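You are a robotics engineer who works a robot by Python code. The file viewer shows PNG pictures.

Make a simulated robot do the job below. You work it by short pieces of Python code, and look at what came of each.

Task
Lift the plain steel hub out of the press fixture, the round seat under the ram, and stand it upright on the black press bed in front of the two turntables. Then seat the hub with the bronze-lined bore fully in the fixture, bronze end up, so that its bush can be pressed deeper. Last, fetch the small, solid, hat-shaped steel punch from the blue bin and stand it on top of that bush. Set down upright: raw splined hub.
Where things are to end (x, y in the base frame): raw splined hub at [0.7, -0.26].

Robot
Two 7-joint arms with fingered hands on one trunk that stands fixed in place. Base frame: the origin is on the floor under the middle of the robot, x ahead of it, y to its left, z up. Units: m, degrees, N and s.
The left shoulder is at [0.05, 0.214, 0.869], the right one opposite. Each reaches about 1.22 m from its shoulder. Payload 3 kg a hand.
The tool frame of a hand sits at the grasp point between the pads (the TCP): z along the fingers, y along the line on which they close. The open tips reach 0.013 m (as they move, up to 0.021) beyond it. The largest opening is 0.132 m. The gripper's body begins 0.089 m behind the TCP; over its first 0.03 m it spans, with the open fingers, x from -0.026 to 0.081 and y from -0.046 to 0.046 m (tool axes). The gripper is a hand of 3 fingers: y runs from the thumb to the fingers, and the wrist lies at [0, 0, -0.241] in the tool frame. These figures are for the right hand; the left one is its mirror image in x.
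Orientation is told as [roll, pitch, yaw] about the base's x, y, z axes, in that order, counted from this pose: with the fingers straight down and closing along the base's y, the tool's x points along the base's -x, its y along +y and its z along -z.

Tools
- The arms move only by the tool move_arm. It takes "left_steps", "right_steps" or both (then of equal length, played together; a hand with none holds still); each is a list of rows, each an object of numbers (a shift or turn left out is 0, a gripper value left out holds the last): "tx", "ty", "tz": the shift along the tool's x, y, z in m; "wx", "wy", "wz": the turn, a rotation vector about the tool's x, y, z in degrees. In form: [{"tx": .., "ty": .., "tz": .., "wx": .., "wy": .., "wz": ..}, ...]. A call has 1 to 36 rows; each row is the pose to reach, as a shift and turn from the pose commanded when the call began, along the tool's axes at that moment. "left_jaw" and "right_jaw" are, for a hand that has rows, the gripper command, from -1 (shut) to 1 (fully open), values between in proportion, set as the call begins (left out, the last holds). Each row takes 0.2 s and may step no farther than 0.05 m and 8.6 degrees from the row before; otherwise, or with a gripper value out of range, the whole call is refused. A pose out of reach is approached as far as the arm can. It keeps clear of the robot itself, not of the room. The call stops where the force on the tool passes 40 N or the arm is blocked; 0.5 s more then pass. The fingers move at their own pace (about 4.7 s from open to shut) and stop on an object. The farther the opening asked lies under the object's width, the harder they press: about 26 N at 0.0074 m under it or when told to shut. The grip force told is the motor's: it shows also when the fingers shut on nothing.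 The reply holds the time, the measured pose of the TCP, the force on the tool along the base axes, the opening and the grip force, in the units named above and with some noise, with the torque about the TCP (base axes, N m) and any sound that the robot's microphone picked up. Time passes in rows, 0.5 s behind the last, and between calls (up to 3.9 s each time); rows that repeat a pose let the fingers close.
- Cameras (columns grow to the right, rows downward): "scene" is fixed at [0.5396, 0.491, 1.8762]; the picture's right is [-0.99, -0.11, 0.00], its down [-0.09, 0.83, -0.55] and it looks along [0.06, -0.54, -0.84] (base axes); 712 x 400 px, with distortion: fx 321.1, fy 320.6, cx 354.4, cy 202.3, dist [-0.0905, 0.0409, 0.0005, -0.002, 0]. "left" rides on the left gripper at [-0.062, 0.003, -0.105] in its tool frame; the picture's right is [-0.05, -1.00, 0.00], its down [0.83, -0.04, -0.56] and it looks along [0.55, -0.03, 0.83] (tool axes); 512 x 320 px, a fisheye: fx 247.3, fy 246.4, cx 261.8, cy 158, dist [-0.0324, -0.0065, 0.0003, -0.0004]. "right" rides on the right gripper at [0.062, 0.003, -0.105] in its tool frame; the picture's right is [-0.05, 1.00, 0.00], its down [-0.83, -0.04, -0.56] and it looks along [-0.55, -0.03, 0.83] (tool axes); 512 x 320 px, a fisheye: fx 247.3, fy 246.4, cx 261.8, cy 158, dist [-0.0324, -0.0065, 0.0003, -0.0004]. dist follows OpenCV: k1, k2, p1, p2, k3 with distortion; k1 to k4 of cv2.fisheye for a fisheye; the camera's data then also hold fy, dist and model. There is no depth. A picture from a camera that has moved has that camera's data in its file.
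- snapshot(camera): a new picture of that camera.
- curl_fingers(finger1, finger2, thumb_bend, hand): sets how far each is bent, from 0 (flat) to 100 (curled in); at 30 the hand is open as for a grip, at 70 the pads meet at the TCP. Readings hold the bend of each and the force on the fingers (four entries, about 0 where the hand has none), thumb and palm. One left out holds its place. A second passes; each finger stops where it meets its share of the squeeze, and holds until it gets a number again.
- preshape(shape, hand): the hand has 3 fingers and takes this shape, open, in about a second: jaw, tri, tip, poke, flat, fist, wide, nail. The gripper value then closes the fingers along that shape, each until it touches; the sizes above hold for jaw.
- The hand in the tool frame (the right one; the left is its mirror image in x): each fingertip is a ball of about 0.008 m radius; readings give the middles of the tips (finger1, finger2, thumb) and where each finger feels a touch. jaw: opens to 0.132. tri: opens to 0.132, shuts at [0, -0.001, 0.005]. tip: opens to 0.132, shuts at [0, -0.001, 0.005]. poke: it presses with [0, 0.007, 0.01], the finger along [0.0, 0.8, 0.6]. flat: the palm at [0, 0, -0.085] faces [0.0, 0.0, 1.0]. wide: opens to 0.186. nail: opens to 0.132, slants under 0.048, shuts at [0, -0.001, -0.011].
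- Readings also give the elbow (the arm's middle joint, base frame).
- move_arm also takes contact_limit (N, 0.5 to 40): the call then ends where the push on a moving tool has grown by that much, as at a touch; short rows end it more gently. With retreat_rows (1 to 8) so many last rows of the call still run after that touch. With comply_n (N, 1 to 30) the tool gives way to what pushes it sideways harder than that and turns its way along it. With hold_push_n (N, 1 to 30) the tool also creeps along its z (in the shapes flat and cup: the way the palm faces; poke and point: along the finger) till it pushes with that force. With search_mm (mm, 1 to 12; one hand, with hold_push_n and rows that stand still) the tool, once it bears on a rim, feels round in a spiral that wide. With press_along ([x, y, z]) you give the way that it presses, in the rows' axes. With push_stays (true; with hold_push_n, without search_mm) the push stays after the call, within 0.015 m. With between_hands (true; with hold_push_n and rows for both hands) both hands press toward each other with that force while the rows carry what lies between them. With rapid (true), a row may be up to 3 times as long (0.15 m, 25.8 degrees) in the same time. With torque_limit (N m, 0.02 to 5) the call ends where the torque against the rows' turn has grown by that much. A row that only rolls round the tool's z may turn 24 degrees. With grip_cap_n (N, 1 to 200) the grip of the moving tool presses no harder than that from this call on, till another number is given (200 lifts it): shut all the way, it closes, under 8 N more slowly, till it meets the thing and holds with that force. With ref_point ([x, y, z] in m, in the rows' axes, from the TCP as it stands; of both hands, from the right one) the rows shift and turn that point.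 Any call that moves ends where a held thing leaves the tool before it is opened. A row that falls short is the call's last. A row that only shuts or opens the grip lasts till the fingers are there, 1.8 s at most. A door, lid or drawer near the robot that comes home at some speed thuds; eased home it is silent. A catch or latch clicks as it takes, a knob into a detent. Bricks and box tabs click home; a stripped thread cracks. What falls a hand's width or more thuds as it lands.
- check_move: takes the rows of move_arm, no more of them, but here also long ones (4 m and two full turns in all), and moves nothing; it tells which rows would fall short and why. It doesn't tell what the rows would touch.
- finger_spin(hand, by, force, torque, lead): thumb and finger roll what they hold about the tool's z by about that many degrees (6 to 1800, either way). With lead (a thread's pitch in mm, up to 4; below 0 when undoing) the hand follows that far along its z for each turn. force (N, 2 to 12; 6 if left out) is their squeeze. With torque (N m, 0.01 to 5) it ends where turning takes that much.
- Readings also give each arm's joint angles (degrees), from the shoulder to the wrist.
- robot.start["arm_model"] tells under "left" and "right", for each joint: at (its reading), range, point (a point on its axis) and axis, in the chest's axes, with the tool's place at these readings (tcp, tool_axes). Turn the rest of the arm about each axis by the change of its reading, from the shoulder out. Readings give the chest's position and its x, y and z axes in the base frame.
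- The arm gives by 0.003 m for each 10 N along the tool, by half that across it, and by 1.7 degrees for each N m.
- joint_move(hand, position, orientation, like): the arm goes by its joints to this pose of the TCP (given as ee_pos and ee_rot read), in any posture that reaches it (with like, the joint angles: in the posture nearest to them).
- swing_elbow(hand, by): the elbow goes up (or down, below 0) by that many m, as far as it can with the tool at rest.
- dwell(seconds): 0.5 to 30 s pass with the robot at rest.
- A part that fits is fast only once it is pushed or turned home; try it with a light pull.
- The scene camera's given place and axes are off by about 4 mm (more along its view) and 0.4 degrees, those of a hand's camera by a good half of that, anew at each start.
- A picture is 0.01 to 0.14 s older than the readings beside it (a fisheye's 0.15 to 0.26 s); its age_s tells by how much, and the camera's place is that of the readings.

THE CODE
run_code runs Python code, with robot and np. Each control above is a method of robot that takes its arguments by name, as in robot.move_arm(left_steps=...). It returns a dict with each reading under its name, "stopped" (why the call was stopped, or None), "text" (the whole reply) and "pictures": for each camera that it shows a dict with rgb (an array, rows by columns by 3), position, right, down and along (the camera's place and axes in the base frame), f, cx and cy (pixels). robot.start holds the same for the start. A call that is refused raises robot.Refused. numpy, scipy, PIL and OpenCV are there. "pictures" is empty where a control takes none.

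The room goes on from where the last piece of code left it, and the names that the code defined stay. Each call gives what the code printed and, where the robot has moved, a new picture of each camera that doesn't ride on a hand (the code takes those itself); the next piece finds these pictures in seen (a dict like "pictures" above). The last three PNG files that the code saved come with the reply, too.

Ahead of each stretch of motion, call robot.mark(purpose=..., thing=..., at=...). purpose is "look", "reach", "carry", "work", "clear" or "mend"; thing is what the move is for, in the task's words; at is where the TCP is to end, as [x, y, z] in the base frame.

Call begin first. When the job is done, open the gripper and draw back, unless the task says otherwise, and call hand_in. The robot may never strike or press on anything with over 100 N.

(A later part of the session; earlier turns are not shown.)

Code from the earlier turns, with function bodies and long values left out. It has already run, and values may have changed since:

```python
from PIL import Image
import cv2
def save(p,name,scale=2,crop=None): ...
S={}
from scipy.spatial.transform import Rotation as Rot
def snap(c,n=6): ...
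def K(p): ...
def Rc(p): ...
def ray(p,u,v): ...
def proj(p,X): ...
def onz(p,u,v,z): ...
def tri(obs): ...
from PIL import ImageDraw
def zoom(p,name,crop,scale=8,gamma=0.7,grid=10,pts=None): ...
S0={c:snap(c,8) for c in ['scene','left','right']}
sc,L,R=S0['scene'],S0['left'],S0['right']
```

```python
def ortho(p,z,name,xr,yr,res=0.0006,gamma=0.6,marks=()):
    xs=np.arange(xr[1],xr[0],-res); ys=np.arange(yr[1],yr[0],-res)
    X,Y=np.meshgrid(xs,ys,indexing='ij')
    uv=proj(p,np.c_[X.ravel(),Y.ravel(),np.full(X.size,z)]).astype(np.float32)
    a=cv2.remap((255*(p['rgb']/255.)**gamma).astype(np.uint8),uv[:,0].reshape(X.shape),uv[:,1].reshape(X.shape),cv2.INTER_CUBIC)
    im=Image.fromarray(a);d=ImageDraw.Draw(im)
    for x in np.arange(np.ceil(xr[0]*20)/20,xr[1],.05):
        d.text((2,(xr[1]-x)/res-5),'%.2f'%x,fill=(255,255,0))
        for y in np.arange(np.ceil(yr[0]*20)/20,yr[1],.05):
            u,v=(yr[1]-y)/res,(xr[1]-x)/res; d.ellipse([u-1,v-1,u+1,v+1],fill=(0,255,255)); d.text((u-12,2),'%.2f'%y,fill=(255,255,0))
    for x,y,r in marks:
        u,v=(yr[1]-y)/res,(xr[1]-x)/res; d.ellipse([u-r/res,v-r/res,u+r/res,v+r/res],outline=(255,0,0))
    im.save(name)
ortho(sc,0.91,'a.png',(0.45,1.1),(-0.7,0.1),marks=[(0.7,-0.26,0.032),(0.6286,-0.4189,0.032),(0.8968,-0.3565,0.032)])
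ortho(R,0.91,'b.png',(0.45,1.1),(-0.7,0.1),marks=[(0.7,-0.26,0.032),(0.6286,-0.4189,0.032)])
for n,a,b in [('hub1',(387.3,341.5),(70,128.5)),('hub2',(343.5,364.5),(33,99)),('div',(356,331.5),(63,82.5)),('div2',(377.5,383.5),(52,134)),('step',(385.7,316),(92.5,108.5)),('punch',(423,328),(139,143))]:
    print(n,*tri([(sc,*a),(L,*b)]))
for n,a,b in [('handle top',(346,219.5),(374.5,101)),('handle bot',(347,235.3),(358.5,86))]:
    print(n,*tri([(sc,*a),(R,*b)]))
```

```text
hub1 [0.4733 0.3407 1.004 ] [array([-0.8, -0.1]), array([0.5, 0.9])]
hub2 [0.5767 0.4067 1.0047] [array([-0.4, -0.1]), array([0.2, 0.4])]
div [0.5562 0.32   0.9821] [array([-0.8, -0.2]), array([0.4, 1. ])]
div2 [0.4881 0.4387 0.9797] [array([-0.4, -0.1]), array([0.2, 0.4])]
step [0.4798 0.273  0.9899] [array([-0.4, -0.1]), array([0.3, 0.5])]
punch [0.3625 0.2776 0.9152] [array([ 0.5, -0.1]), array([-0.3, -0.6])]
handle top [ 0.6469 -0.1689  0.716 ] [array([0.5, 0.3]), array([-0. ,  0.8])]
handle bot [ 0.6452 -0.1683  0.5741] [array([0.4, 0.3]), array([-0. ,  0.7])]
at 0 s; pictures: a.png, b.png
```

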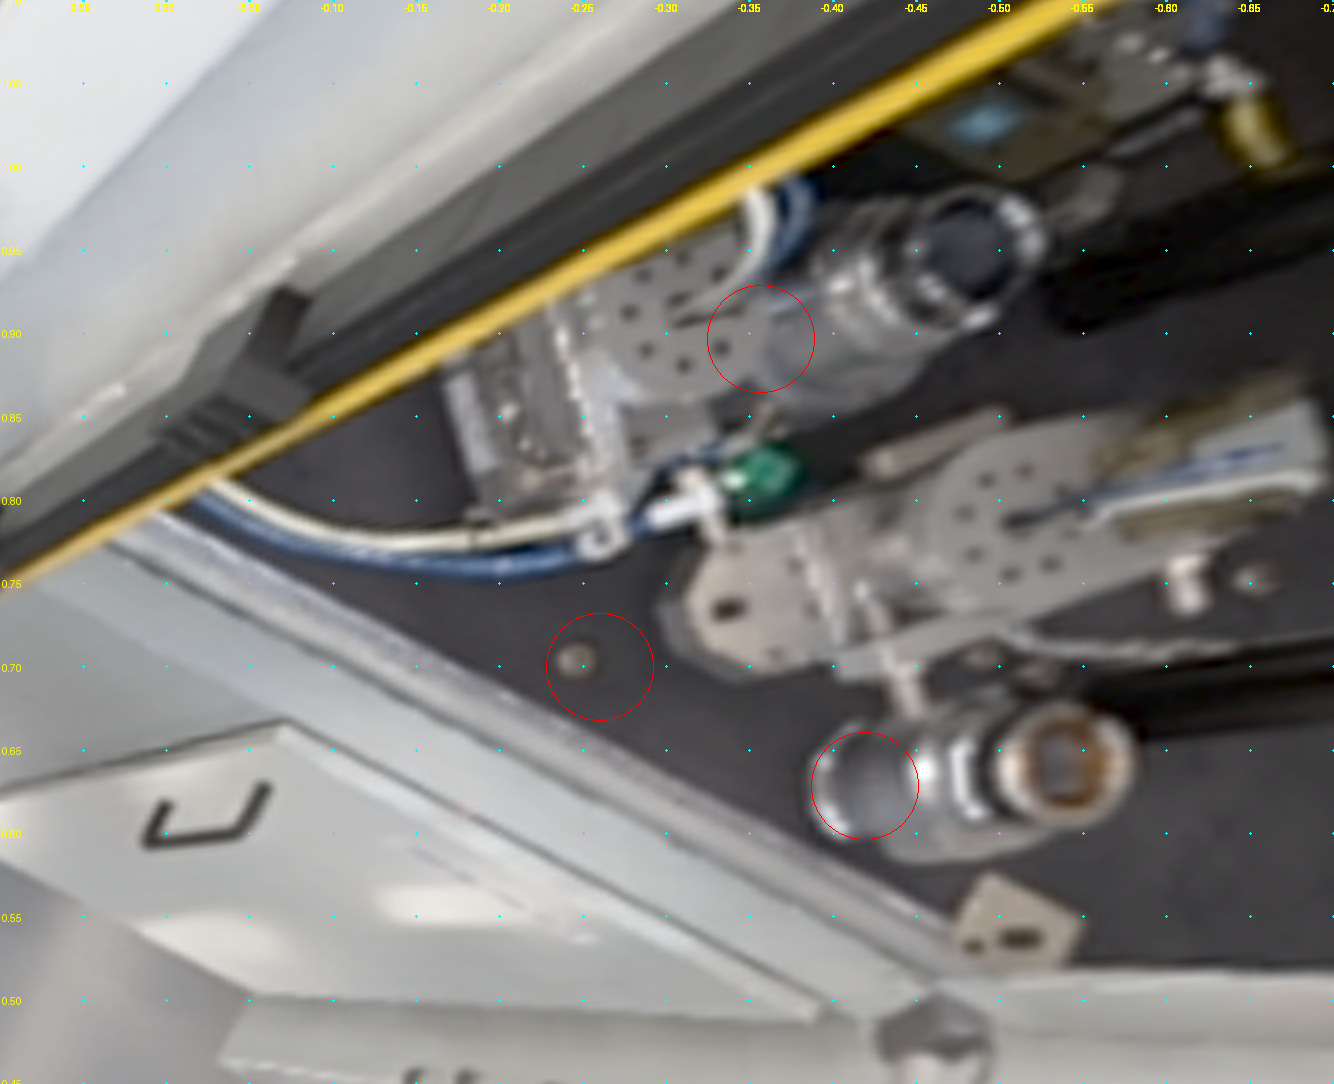

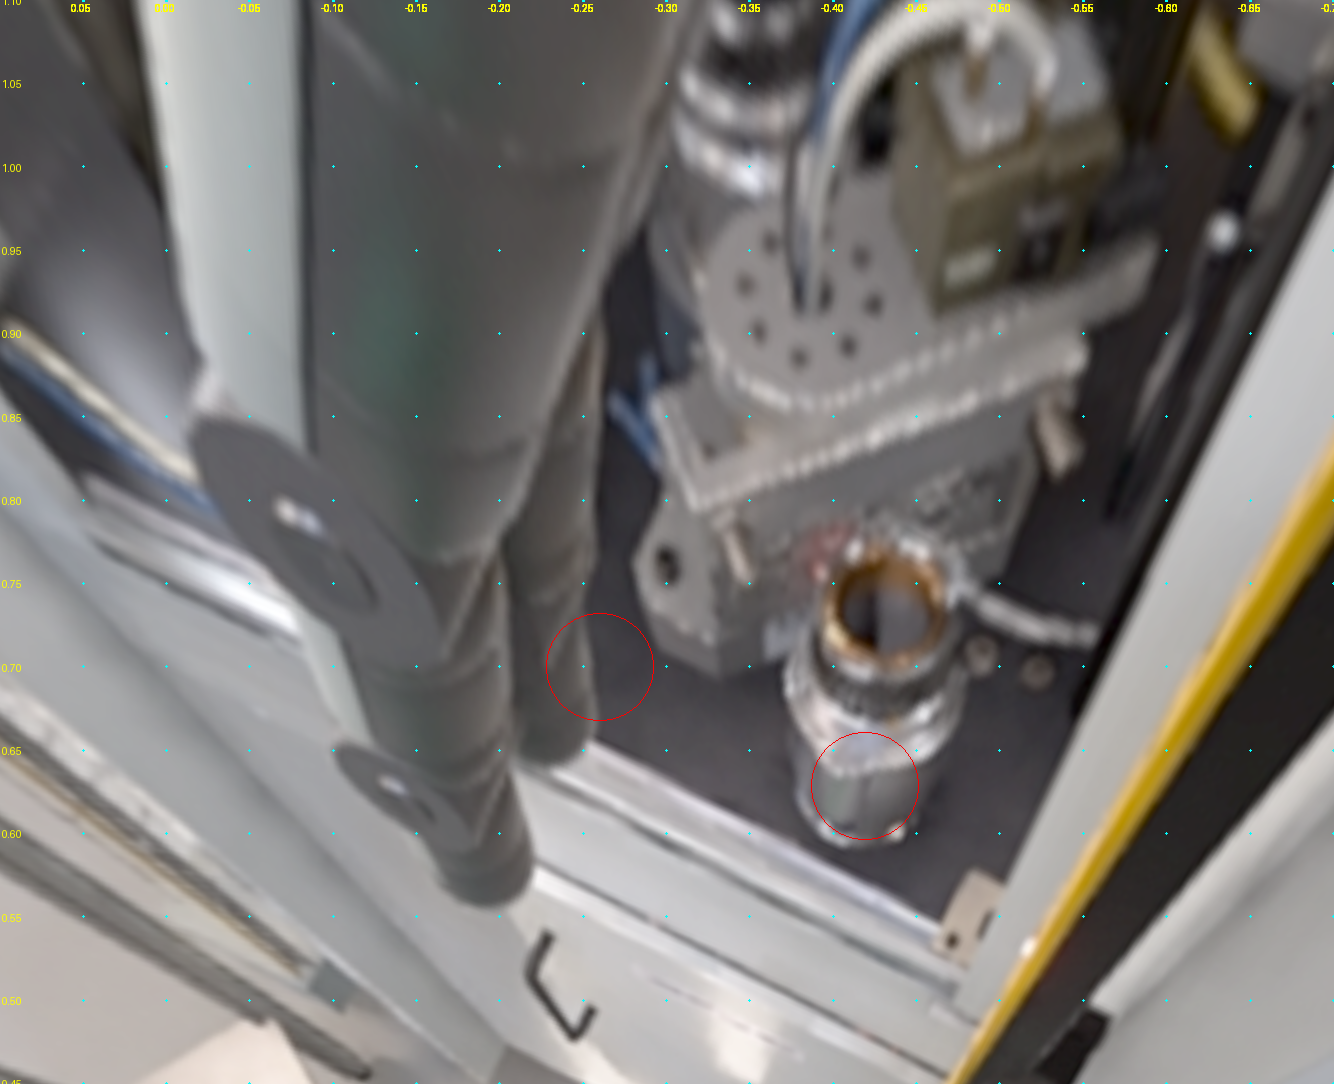

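```python
A=np.radians(-28); U=np.array([np.cos(A),np.sin(A),0]); V=np.array([-np.sin(A),np.cos(A),0]); Z=np.array([0,0,1.])
def uvz(X): return np.array([X@U,X@V,X[2]])
def xyz(u,v,z): return u*U+v*V+z*Z
def onu(p,a,b,u):
    d=ray(p,a,b); return p['position']+d*(u-p['position']@U)/(d@U)
for a in [(351,121),(351,125),(293,118)]: print('col base',onz(sc,*a,0.91),uvz(onz(sc,*a,0.91)))
for u in [0.80,0.83,0.86]:
    print(u,[uvz(onu(sc,*a,u)) for a in [(245,73),(342,8),(240,60),(328,0)]])
for u in [0.9,0.96]:
    print('ram thing',[uvz(onu(sc,*a,u)) for a in [(267,64),(278,52),(246,82)]])
print(proj(sc,[[0.897,-0.357,z] for z in np.arange(1.05,1.4,0.05)]))
R0=np.diag([-1.,1,-1])
def rmat(rpy): return Rot.from_euler('xyz',rpy,degrees=True).as_matrix()@R0
def rpy(M): return Rot.from_matrix(M@R0.T).as_euler('xyz',degrees=True)
def ori(yaw,tilt,spin=0): return rmat([0,-tilt,yaw])@Rot.from_euler('z',spin,degrees=True).as_matrix()
cmd={h:(np.array(robot.start[h+'_ee_pos']),rmat(robot.start[h+'_ee_rot'])) for h in ['left','right']}
def row(h,p,M):
    p0,M0=cmd[h]; t=M0.T@(np.array(p)-p0); w=Rot.from_matrix(M0.T@M).as_rotvec(degrees=True)
    return dict(tx=float(t[0]),ty=float(t[1]),tz=float(t[2]),wx=float(w[0]),wy=float(w[1]),wz=float(w[2]))
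print(ori(-28,45)[:,2])
for h,yaw in [('left',-34),('right',-15)]:
    for tilt in [0,15,30,45,60,75,90]:
        r=robot.check_move(**{h+'_steps':[row(h,xyz(0.62,0.105 if h=='left' else 0,1.18),ori(yaw,tilt)),row(h,[0.897,-0.357,1.12],ori(yaw,tilt)),row(h,[0.897,-0.357,1.02],ori(yaw,tilt))]})
        print(h,tilt,r['text'])
```

```text
col base [ 0.671  -0.5505  0.91  ] [ 0.8509 -0.171   0.91  ]
col base [ 0.6681 -0.5258  0.91  ] [ 0.8368 -0.1506  0.91  ]
col base [ 0.9257 -0.5424  0.91  ] [ 1.072  -0.0443  0.91  ]
0.8 [array([0.8   , 0.3091, 1.4464]), array([ 0.8   , -0.0623,  1.443 ]), array([0.8   , 0.3113, 1.4801]), array([ 0.8   , -0.0023,  1.4866])]
0.83 [array([0.83  , 0.2886, 1.4231]), array([ 0.83  , -0.1028,  1.4196]), array([0.83  , 0.291 , 1.4586]), array([ 0.83  , -0.0396,  1.4655])]
0.86 [array([0.86  , 0.2682, 1.3999]), array([ 0.86  , -0.1434,  1.3961]), array([0.86  , 0.2707, 1.4372]), array([ 0.86  , -0.0769,  1.4444])]
ram thing [array([0.9   , 0.1623, 1.352 ]), array([0.9   , 0.1136, 1.3636]), array([0.9   , 0.2465, 1.3441])]
ram thing [array([0.96  , 0.1141, 1.3039]), array([0.96  , 0.0611, 1.3166]), array([0.96  , 0.2061, 1.2953])]
[[283.6416 124.0643]
 [281.1375 113.6684]
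 [278.4617 102.5307]
 [275.5964  90.5737]
 [272.5207  77.7086]
 [269.2097  63.8315]
 [265.6331  48.8197]]
[ 0.6243 -0.332  -0.7071]
left 0 left hand would fall short: row 1, 2, 3 (row 1: joint 6 at its end (1 is at the shoulder); short by 0.109 m and 6.0 degrees; no clear posture reaches the last pose from here)
left fingertips at the last pose, as now bent (base frame): [[0.948, -0.303, 1.014], [0.928, -0.29, 1.014], [0.854, -0.42, 1.015]]
left 15 left hand would fall short: row 2, 3 (row 2: joint 6 at its end (1 is at the shoulder); short by 0.279 m and 0.0 degrees; no clear posture reaches the last pose from here)
left fingertips at the last pose, as now bent (base frame): [[0.949, -0.304, 1.018], [0.929, -0.291, 1.011], [0.855, -0.42, 1.015]]
left 30 left hand would fall short: row 2, 3 (row 2: the arm can't take that pose from this posture; short by 0.172 m and 0.0 degrees; no clear posture reaches the last pose from here; it does with the tool turned by [-17.0, -25.0, 0.0] degrees about the base axes)
left fingertips at the last pose, as now bent (base frame): [[0.949, -0.304, 1.021], [0.931, -0.292, 1.009], [0.856, -0.421, 1.016]]
left 45 left hand would fall short: row 2, 3 (row 2: the arm can't take that pose from this posture; short by 0.078 m and 0.0 degrees; no clear posture reaches the last pose from here; it does with the tool turned by [0.0, -13.0, 7.0] degrees about the base axes)
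left fingertips at the last pose, as now bent (base frame): [[0.948, -0.303, 1.024], [0.934, -0.294, 1.007], [0.857, -0.421, 1.016]]
left 60 left hand would fall short: row 2 (row 2: the arm can't take that pose from this posture; short by 0.005 m and 0.0 degrees; another posture of the arm reaches the last pose)
left fingertips at the last pose, as now bent (base frame): [[0.946, -0.302, 1.027], [0.936, -0.295, 1.006], [0.857, -0.422, 1.017]]
left 75 every row is in reach
left fingertips at the last pose, as now bent (base frame): [[0.944, -0.301, 1.03], [0.939, -0.297, 1.006], [0.858, -0.422, 1.018]]
left 90 every row is in reach
left fingertips at the last pose, as now bent (base frame): [[0.942, -0.299, 1.031], [0.942, -0.299, 1.007], [0.858, -0.422, 1.019]]
right 0 right hand would fall short: row 2, 3 (row 2: joint 6 at its end (1 is at the shoulder); short by 0.235 m and 0.0 degrees; no clear posture reaches the last pose from here; it does with the tool turned by [15.0, -26.0, 0.0] degrees about the base axes)
right fingertips at the last pose, as now bent (base frame): [[0.904, -0.282, 1.015], [0.928, -0.289, 1.015], [0.877, -0.429, 1.016]]
right 15 right hand would fall short: row 2, 3 (row 2: joint 6 at its end (1 is at the shoulder); short by 0.089 m and 0.0 degrees; no clear posture reaches the last pose from here; it does with the tool turned by [7.0, -13.0, 3.0] degrees about the base axes)
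right fingertips at the last pose, as now bent (base frame): [[0.906, -0.283, 1.012], [0.928, -0.289, 1.018], [0.878, -0.43, 1.016]]
right 30 every row is in reach
right fingertips at the last pose, as now bent (base frame): [[0.908, -0.283, 1.009], [0.928, -0.289, 1.021], [0.879, -0.43, 1.016]]
right 45 every row is in reach
right fingertips at the last pose, as now bent (base frame): [[0.911, -0.284, 1.008], [0.928, -0.289, 1.025], [0.88, -0.43, 1.017]]
right 60 every row is in reach
right fingertips at the last pose, as now bent (base frame): [[0.914, -0.285, 1.007], [0.926, -0.288, 1.027], [0.881, -0.43, 1.018]]
right 75 right hand would fall short: row 1, 2 (row 1: joint 4 at its end (1 is at the shoulder); short by 0.034 m and 11.0 degrees; another posture of the arm reaches the last pose)
right fingertips at the last pose, as now bent (base frame): [[0.918, -0.286, 1.007], [0.924, -0.288, 1.03], [0.881, -0.43, 1.019]]
right 90 right hand would fall short: row 1, 2 (row 1: joint 4 at its end (1 is at the shoulder); short by 0.07 m and 27.0 degrees; another posture of the arm reaches the last pose)
right fingertips at the last pose, as now bent (base frame): [[0.921, -0.287, 1.008], [0.921, -0.287, 1.032], [0.881, -0.43, 1.02]]
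at 0 s; pictures: scene
```

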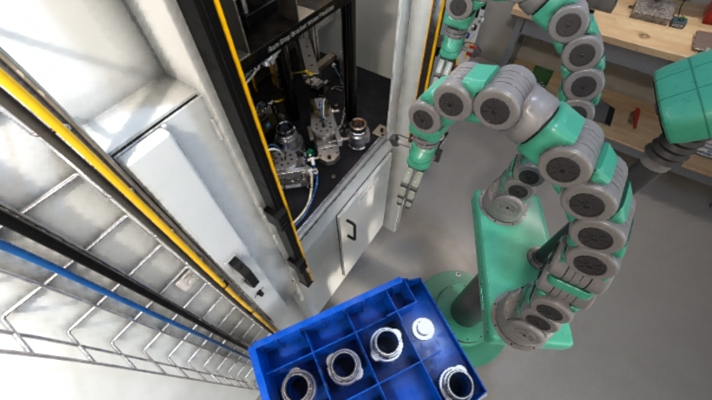

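```python
sc=S0['scene']=snap('scene',24)
zoom(sc,'a.png',(235,20,345,130),10,gamma=0.45,pts=proj(sc,[[0.897,-0.357,z] for z in np.arange(1.05,1.4,0.05)]))
zoom(sc,'b.png',(262,110,332,190),14,gamma=0.7)
for n,a,b in [('yellow conn',(278,100.5),(314.5,276)),('white',(270,102.5),(327,284.5)),('yellow knob',(310,73),(286,302.5)),('ycable',(256,90),(322.5,288)),('hose end',(324,99),(314.5,263)),('block',(313,84),(279,283))]:
    X,e=tri([(sc,*a),(R,*b)]);print(n,X,uvz(X),e)
# posts: intersect vertical planes
def vline(obs):
    A_=[];b=[]
    for p,u,v in obs:
        d=ray(p,u,v);n=np.array([-d[1],d[0]]);n/=np.linalg.norm(n);A_.append(n);b.append(n@p['position'][:2])
    x=np.linalg.lstsq(np.array(A_),np.array(b),rcond=None)[0];X=np.r_[x,0];return X,uvz(X)
print('right post inner',vline([(sc,388,100),(R,262,250)]))
print('right curtain',vline([(sc,431,60),(R,241,200)]))
print('left curtain',vline([(sc,262,140),(R,500,120)]))
print('column',vline([(sc,343,60),(R,267,260)]))
```

```text
yellow conn [ 0.9647 -0.519   1.0131] [ 1.0954 -0.0054  1.0131] [array([0.5, 1.7]), array([-0.8,  2.2])]
white [ 0.9866 -0.4861  1.037 ] [1.0993 0.034  1.037 ] [array([-0., -0.]), array([-0.,  0.])]
yellow knob [ 0.829  -0.5628  1.1318] [ 0.9962 -0.1078  1.1318] [array([-0.1, -0.5]), array([ 0.3, -0.6])]
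ycable [ 1.0476 -0.5227  1.0378] [1.1704 0.0303 1.0378] [array([1.8, 5.5]), array([-2.2,  6.3])]
hose end [ 0.7618 -0.4695  1.0835] [ 0.8931 -0.0569  1.0835] [array([0.1, 0.4]), array([-0.3,  0.8])]
block [ 0.8265 -0.5768  1.0724] [ 1.0005 -0.1213  1.0724] [array([-0.2, -0.7]), array([ 0.4, -0.9])]
right post inner (array([ 0.5226, -0.4815,  0.    ]), array([ 0.6875, -0.1798,  0.    ]))
right curtain (array([ 0.402 , -0.4416,  0.    ]), array([ 0.5622, -0.2012,  0.    ]))
left curtain (array([0.714 , 0.1717, 0.    ]), array([0.5498, 0.4868, 0.    ]))
column (array([ 0.6976, -0.5526,  0.    ]), array([ 0.8754, -0.1604,  0.    ]))
at 0 s; pictures: a.png, b.png
```

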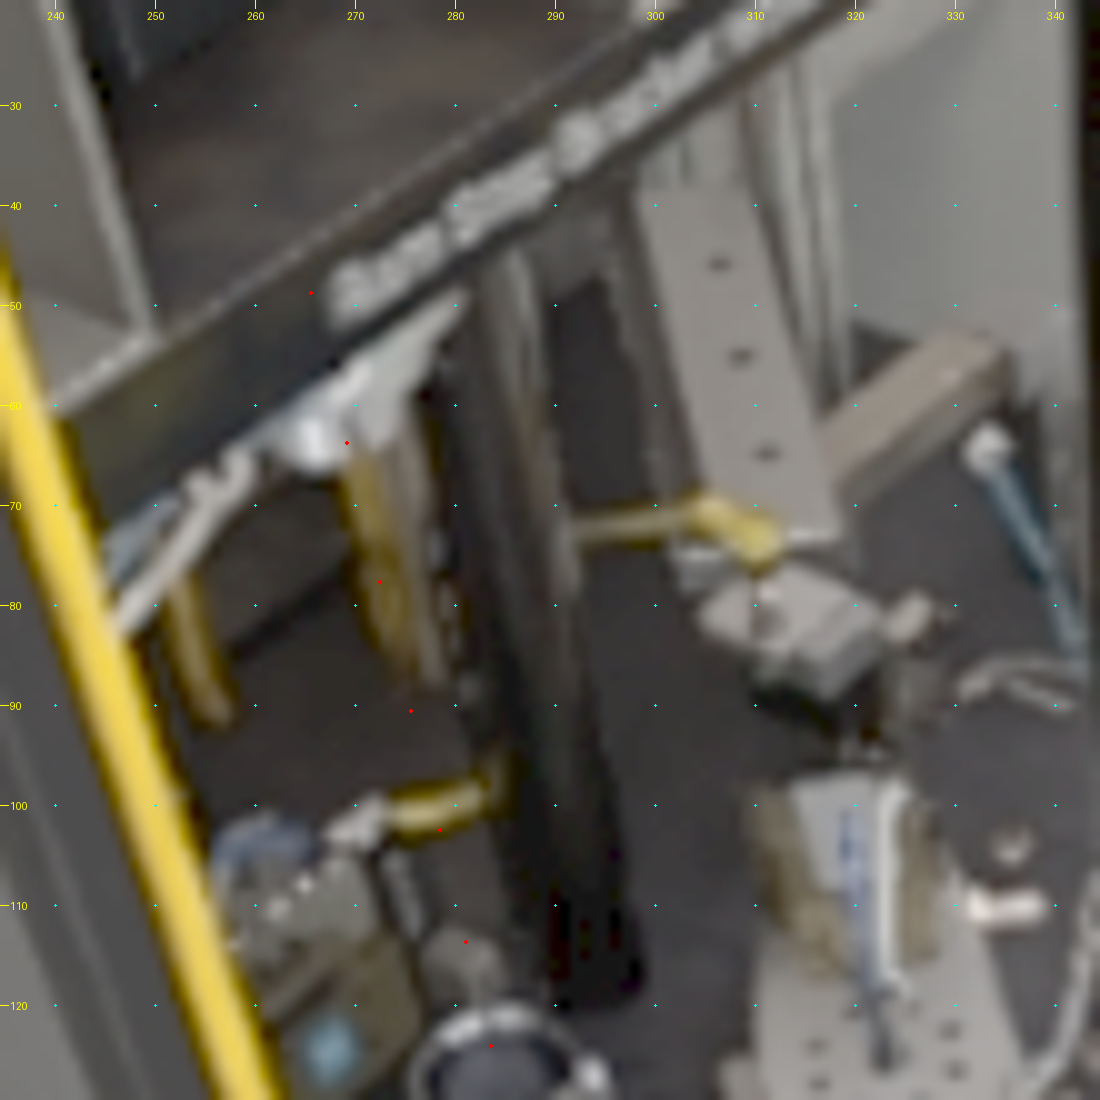

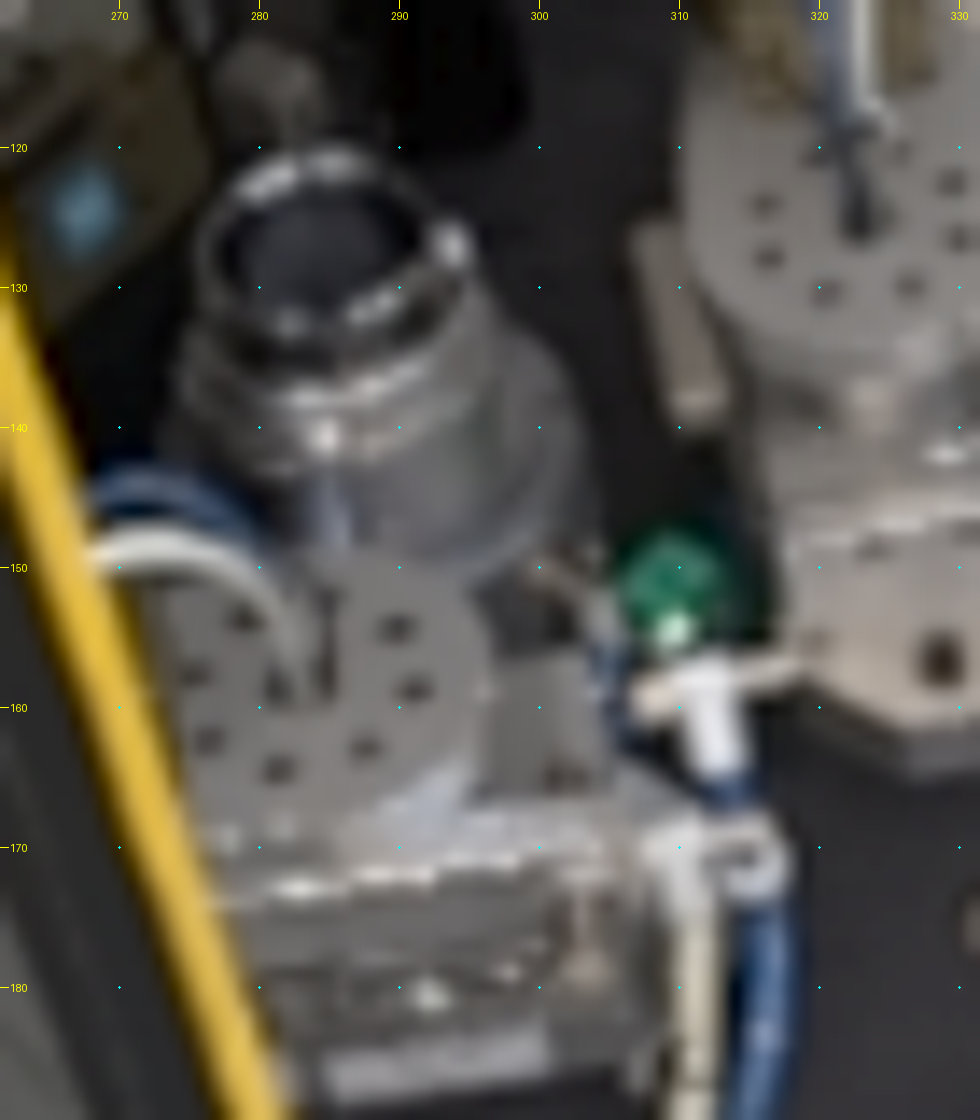

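```python
from scipy.spatial.transform import Slerp
from scipy.special import comb
last={}
def plan(h,ctrl,M1,step=0.035,astep=6,nmin=2,rs=(0,1),Mmid=None):
    p0,M0=cmd[h]; P=np.array([p0]+[np.array(c,float) for c in ctrl]); n=len(P)-1
    t=np.linspace(0,1,400); B=sum(comb(n,i)*((1-t)**(n-i)*t**i)[:,None]*P[i] for i in range(n+1))
    s=np.r_[0,np.cumsum(np.linalg.norm(np.diff(B,axis=0),axis=1))]; Ln=s[-1]
    Ms=[M0]+([Mmid] if Mmid is not None else [])+[M1]
    ang=sum(np.degrees(Rot.from_matrix(a.T@b).magnitude()) for a,b in zip(Ms[:-1],Ms[1:]))
    N=int(max(nmin,np.ceil(1.3*Ln/step),np.ceil(1.3*ang/astep/(rs[1]-rs[0]))))
    w=np.minimum(1,np.minimum(np.arange(1,N+1),np.arange(N,0,-1))/(0.22*N+0.5)); f=np.cumsum(w)/w.sum()
    sl=Slerp(np.linspace(0,1,len(Ms)),Rot.from_matrix(Ms))
    return [(np.array([np.interp(x*Ln,s,B[:,k]) for k in range(3)]),sl(np.clip((x-rs[0])/(rs[1]-rs[0]),0,1)).as_matrix()) for x in f]
def show(r,h='right'):
    print('t',r['t'],'stopped:',r['stopped'])
    print({k[len(h)+1:]:v for k,v in r.items() if k.startswith(h)})
    for l in r['text'].split('\n'):
        if not l.startswith(('left_','right_','chest','t:')): print('  >',l)
def go(h,poses,jaw=None,**kw):
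    a={h+'_steps':[row(h,*q) for q in poses]}
    if jaw is not None: a[h+'_jaw']=jaw
    r=robot.move_arm(**a,**kw); last[h]=r
    if r['stopped'] or any(k in kw for k in ['comply_n','hold_push_n']): cmd[h]=(np.array(r[h+'_ee_pos']),rmat(r[h+'_ee_rot']))
    else: cmd[h]=poses[-1]
    show(r,h); return r
def chk(h,poses): print(len(poses),robot.check_move(**{h+'_steps':[row(h,*q) for q in poses]})['text'])
P=plan('right',[[0.36,-0.28,1.25],[0.53,-0.26,1.22]],ori(-18,35),rs=(0.1,1))
chk('right',P)
```

```text
10 every row is in reach
right fingertips at the last pose, as now bent (base frame): [[0.546, -0.187, 1.209], [0.565, -0.193, 1.222], [0.509, -0.332, 1.217]]
at 0 s; pictures: scene
```

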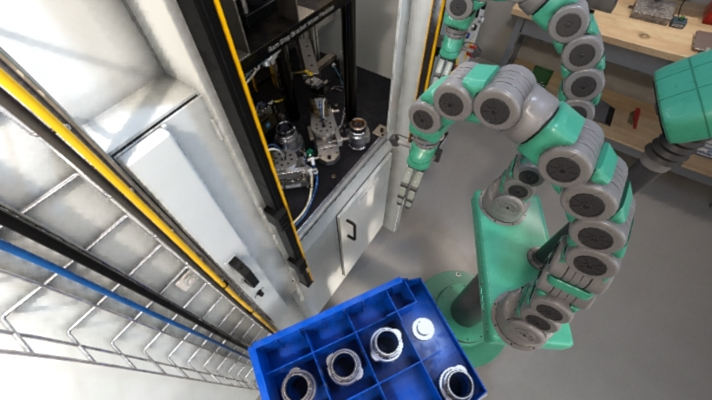

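```python
robot.mark(purpose='reach',thing='raw splined hub',at=[0.897,-0.357,1.02])
r=go('right',P)
R1=snap('right',8)
zoom(R1,'a.png',(0,0,512,320),3,grid=20)
zoom(R1,'b.png',(150,20,370,200),6,grid=10)
```

```text
t 2.5 stopped: None
{'ee_pos': [0.5302, -0.261, 1.2204], 'ee_rot': [-0.3, -34.6, -17.8], 'force': [0.6, -0.6, -0.2], 'wrist_torque': [-0.01, 0.0, 0.01], 'opening': 0.132, 'grasp_force': 0.2, 'shape': 'jaw', 'bend': [30.0, 30.0, 30.0], 'finger forces': [0.0, 0.0, 0.0, 0.1, 0.0, 0.0], 'fingertips': [[0.0118, 0.0743, 0.0044], [-0.012, 0.0749, 0.0049], [-0.0003, -0.0754, 0.0045]], 'joint angles': [5.9, -3.8, -6.1, 25.3, 5.2, 18.8, -78.5], 'elbow': [0.1305, -0.1694, 1.4886], "joints allow a turn about the tool's z of": [290.0, -130.0]}
  > right joints allow a turn about the tool's z of: [290.0, -130.0]
at 2 s; pictures: scene, a.png, b.png
```

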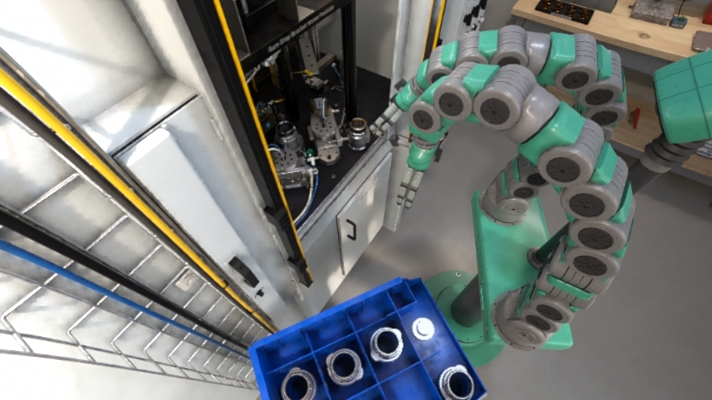

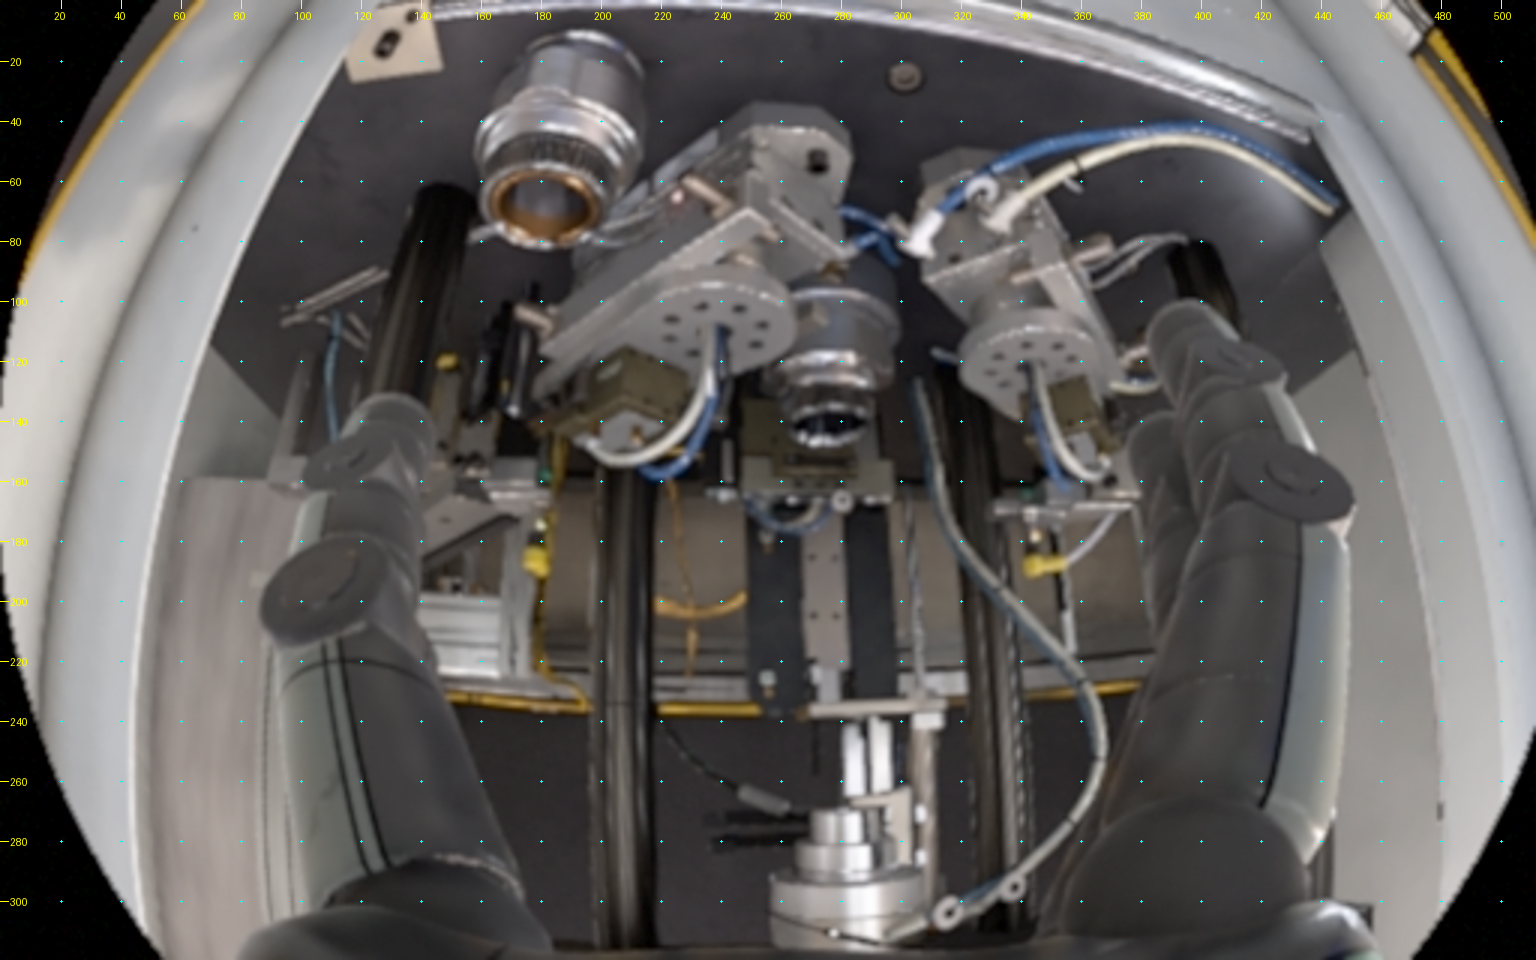

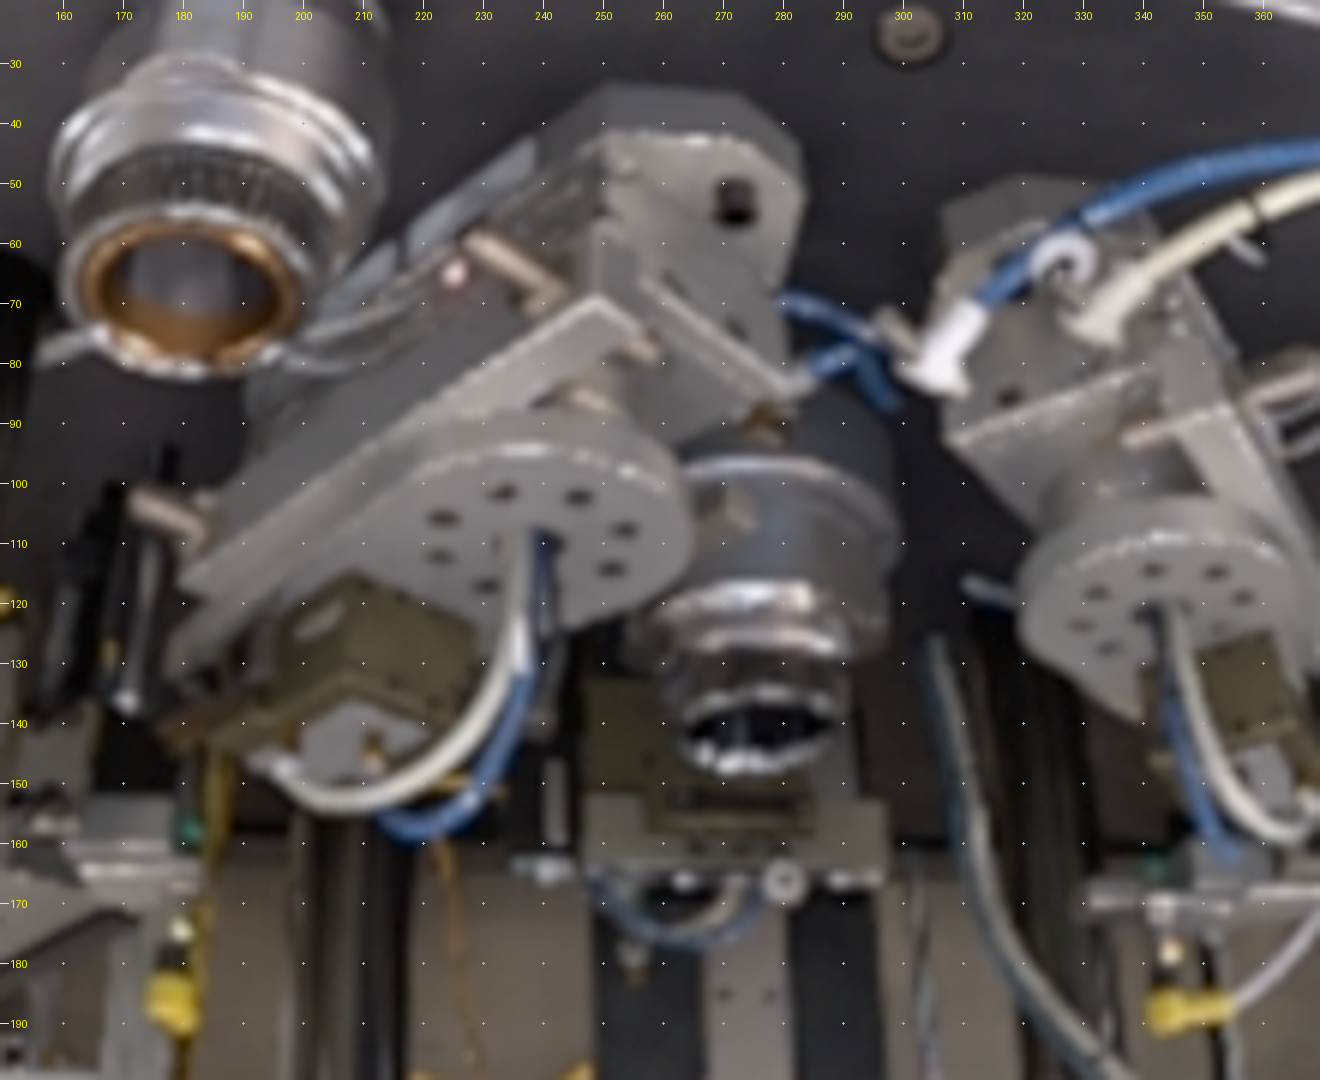

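```python
def T(n,*obs):
    X,e=tri(list(obs));print(n,X,'uvz',uvz(X),[list(x) for x in np.array(e).tolist()]);return X
T('raw top',(sc,284.5,127.5),(R1,276,141.5))
T('bronze',(sc,357.5,123.3),(R,315.3,196.5),(R1,181,68.5))
T('bronze',(R,315.3,196.5),(R1,181,68.5))
T('hole',(sc,328.8,156.7),(R,365,185.3),(R1,272,53))
T('screw',(sc,333,175.3),(R1,301.3,25))
T('tt right',(sc,323,125),(R,347,231),(R1,238,109.5))
T('tt left',(sc,283.3,158.2),(R1,343,121))
T('fit1',(sc,312,157.5),(R1,305,82))
T('ring',(sc,315,171),(R1,327,63))
T('fit2',(sc,310,170),(R1,333,73))
T('hose tie',(sc,311,186),(R1,358.5,54.5))
T('ram',(sc,266.5,64),(R1,278,269))
T('bracket',(sc,247,82),(R1,305,236))
T('bracket',(sc,257,66),(R1,285,267))
T('white fit',(sc,270,102.5),(R1,240,164))
for a in [(278,269),(278,290),(270,236),(310,236)]:
    print(a,[uvz(onu(R1,*a,u)) for u in [0.9,0.96,1.05]])
zoom(R1,'a.png',(220,190,380,320),8)
zoom(R1,'b.png',(240,70,320,170),12)
zoom(R1,'c.png',(140,0,230,100),12)
```

```text
raw top [ 0.8965 -0.3566  1.0372] uvz [0.9589 0.106  1.0372] [[-0.1, -0.8], [0.7, -1.1]]
bronze [ 0.6289 -0.4187  1.022 ] uvz [ 0.7519 -0.0745  1.022 ] [[0.2, 0.2], [-0.0, 1.6], [-0.1, -1.2]]
bronze [ 0.6277 -0.418   1.0227] uvz [ 0.7504 -0.0744  1.0227] [[0.2, 1.3], [-0.2, -1.6]]
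hole [ 0.7268 -0.3067  0.9449] uvz [0.7857 0.0704 0.9449] [[0.2, 0.1], [-0.0, 1.2], [0.1, -1.0]]
screw [ 0.7037 -0.2432  0.9156] uvz [0.7355 0.1157 0.9156] [[-0.1, -0.2], [0.1, -0.3]]
tt right [ 0.7546 -0.3829  1.0333] uvz [0.8461 0.0162 1.0333] [[0.2, 0.3], [-0.2, 1.2], [0.2, -0.6]]
tt left [ 0.8654 -0.208   1.0342] uvz [0.8617 0.2227 1.0342] [[-0.1, -0.2], [0.1, -0.2]]
fit1 [ 0.7804 -0.2631  0.9861] uvz [0.8126 0.134  0.9861] [[-0.1, -0.3], [0.3, -0.6]]
ring [ 0.7625 -0.2162  0.967 ] uvz [0.7747 0.1671 0.967 ] [[-0.1, -0.2], [0.1, -0.3]]
fit2 [ 0.7783 -0.2094  0.9795] uvz [0.7855 0.1805 0.9795] [[-0.1, -0.2], [0.2, -0.4]]
hose tie [ 0.7663 -0.1548  0.9567] uvz [0.7492 0.2231 0.9567] [[0.0, 0.1], [-0.1, 0.2]]
ram [ 0.9044 -0.3626  1.304 ] uvz [0.9688 0.1044 1.304 ] [[0.6, -2.5], [2.5, -2.9]]
bracket [ 0.9736 -0.3264  1.2457] uvz [1.0129 0.1689 1.2457] [[-0.1, 1.4], [-1.2, 1.6]]
bracket [ 0.9331 -0.3553  1.3015] uvz [0.9906 0.1244 1.3015] [[0.6, -2.9], [2.6, -3.1]]
white fit [ 0.9853 -0.4845  1.0411] uvz [1.0974 0.0348 1.0411] [[-0.0, -0.6], [0.5, -0.6]]
(278, 269) [array([0.9   , 0.0856, 1.3041]), array([0.96  , 0.0976, 1.3089]), array([1.05  , 0.1156, 1.3161])]
(278, 290) [array([0.9   , 0.0845, 1.3419]), array([0.96  , 0.0964, 1.3522]), array([1.05  , 0.1142, 1.3675])]
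(270, 236) [array([0.9   , 0.0736, 1.2456]), array([0.96  , 0.0839, 1.2421]), array([1.05  , 0.0994, 1.2367])]
(310, 236) [array([0.9   , 0.145 , 1.2488]), array([0.96  , 0.1655, 1.2457]), array([1.05  , 0.1963, 1.241 ])]
at 2 s; pictures: a.png, b.png, c.png
```

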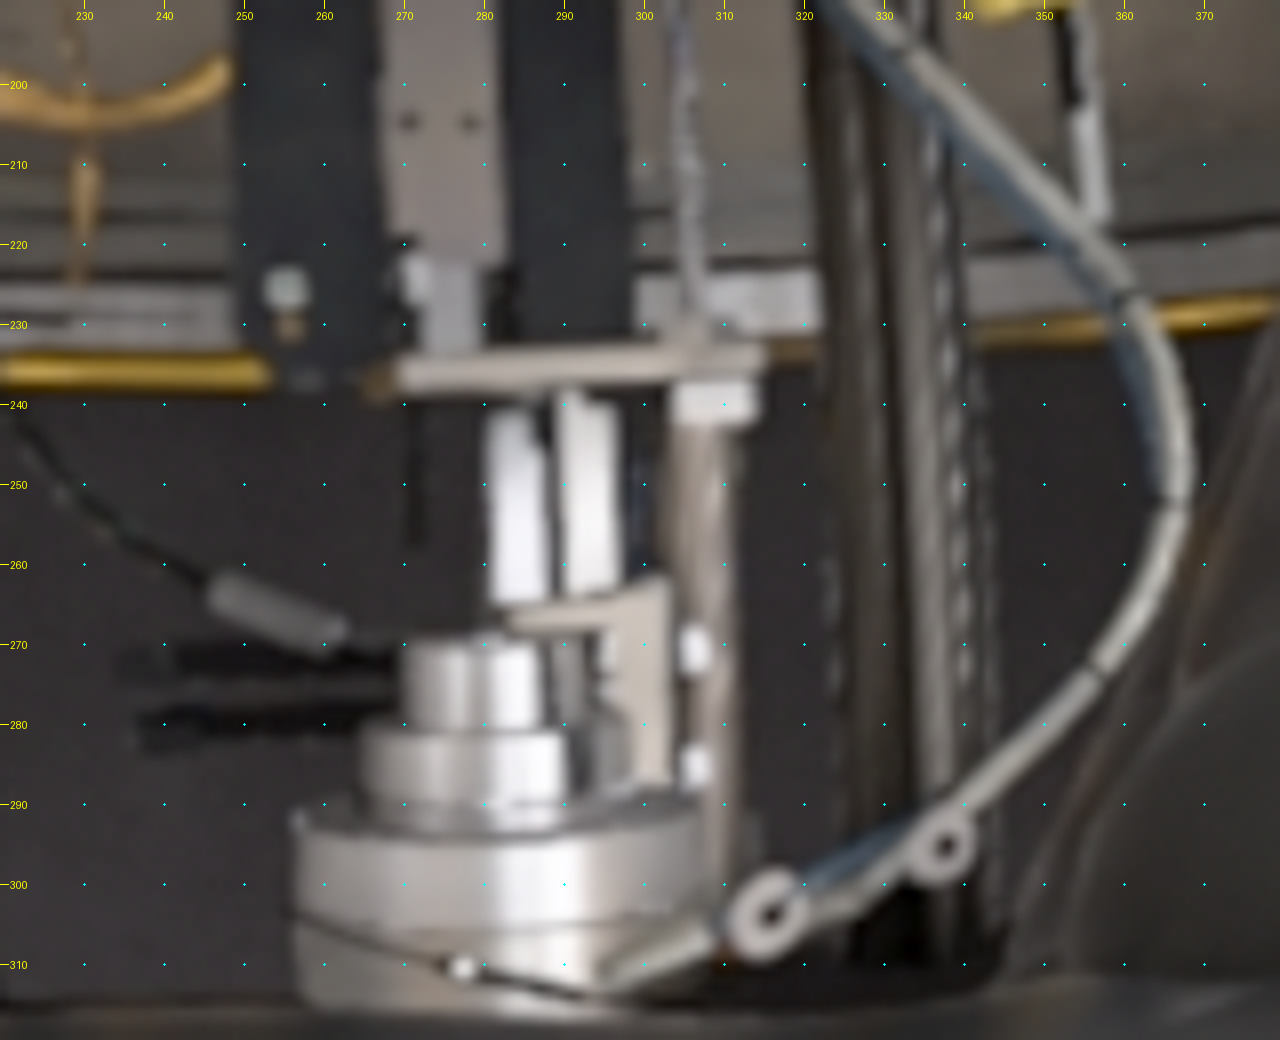

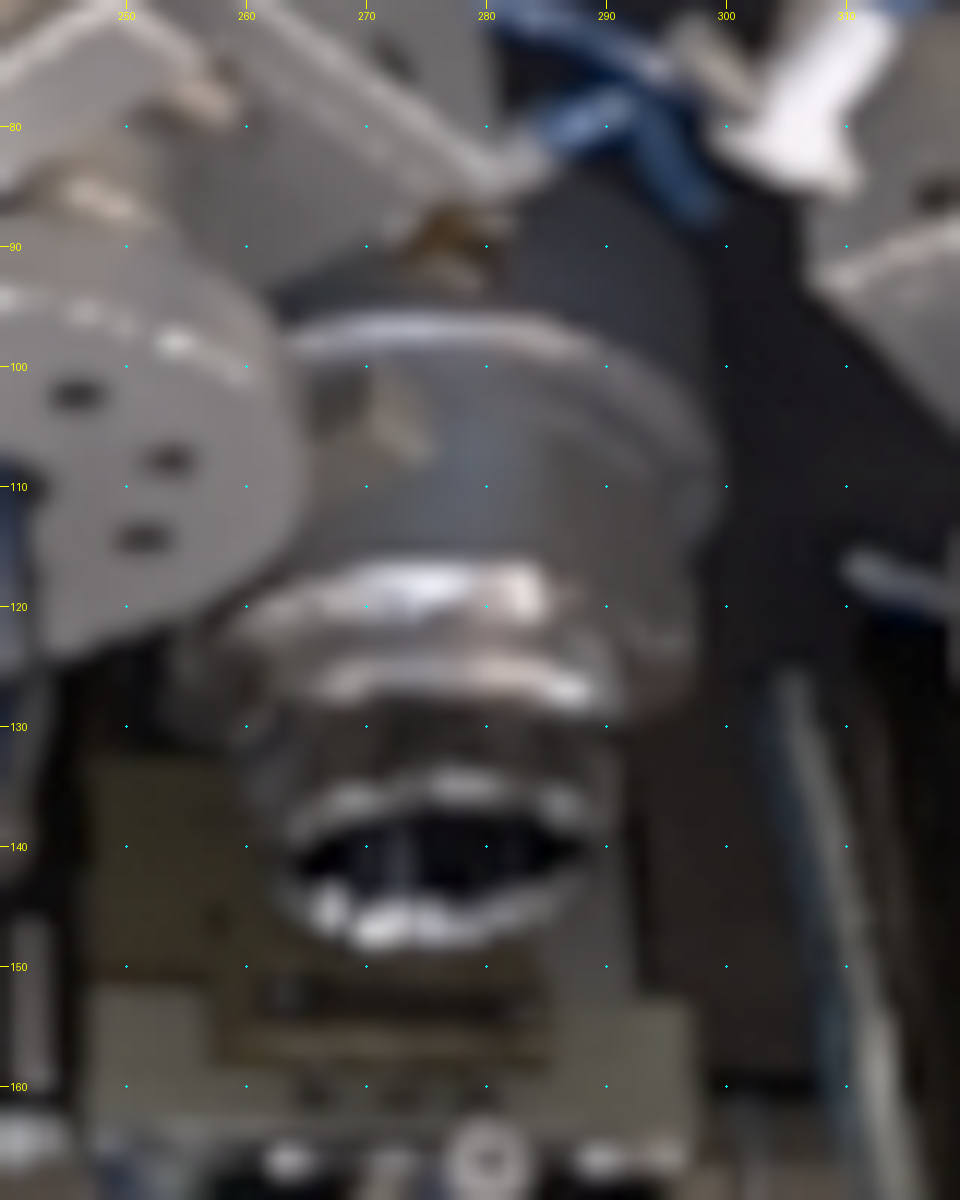

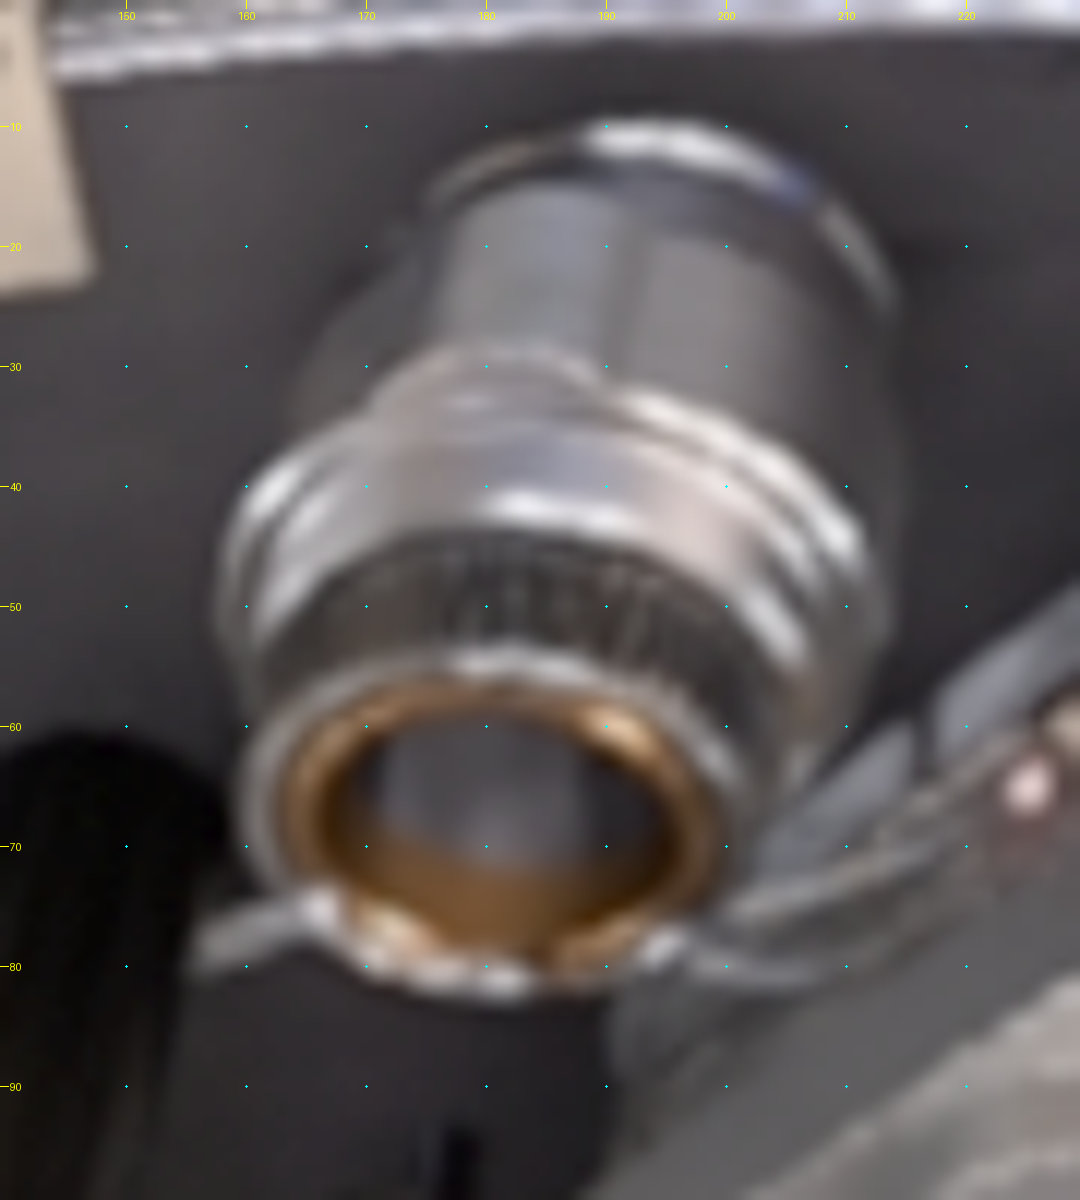

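```python
from scipy.optimize import least_squares
def circ(c,r,n=48):
    a=np.linspace(0,2*np.pi,n,endpoint=False); return np.array(c)+r*np.c_[np.cos(a),np.sin(a),0*a]
prof=[(0,0.031),(0,0.025),(-0.025,0.032),(-0.04,0.04),(-0.11,0.033)]
def hubpts(p,c): return np.vstack([proj(p,circ(np.array(c)+[0,0,dz],r)) for dz,r in prof])
zoom(R1,'c.png',(140,0,230,100),11,pts=hubpts(R1,[0.629,-0.4187,1.0235]))
zoom(R1,'b.png',(240,70,320,170),11,pts=hubpts(R1,[0.8965,-0.3566,1.039]))
zoom(L,'a.png',(15,60,115,160),11,pts=np.vstack([hubpts(L,[0.4733,0.3407,1.004]),hubpts(L,[0.5767,0.4067,1.0047])]))
for yaw in [-20,-28]:
    chk('right',[(np.array([0.86,-0.337,1.12]),ori(yaw,35)),(np.array([0.897,-0.357,1.02]),ori(yaw,35)),(np.array([0.897,-0.357,1.10]),ori(yaw,35)),(np.array([0.897,-0.357,1.14]),ori(yaw,35))])
```

```text
4 every row is in reach
right fingertips at the last pose, as now bent (base frame): [[0.916, -0.285, 1.129], [0.934, -0.292, 1.142], [0.874, -0.428, 1.137]]
4 every row is in reach
right fingertips at the last pose, as now bent (base frame): [[0.926, -0.288, 1.129], [0.943, -0.297, 1.142], [0.864, -0.424, 1.137]]
at 2 s; pictures: scene, c.png, b.png, a.png
```

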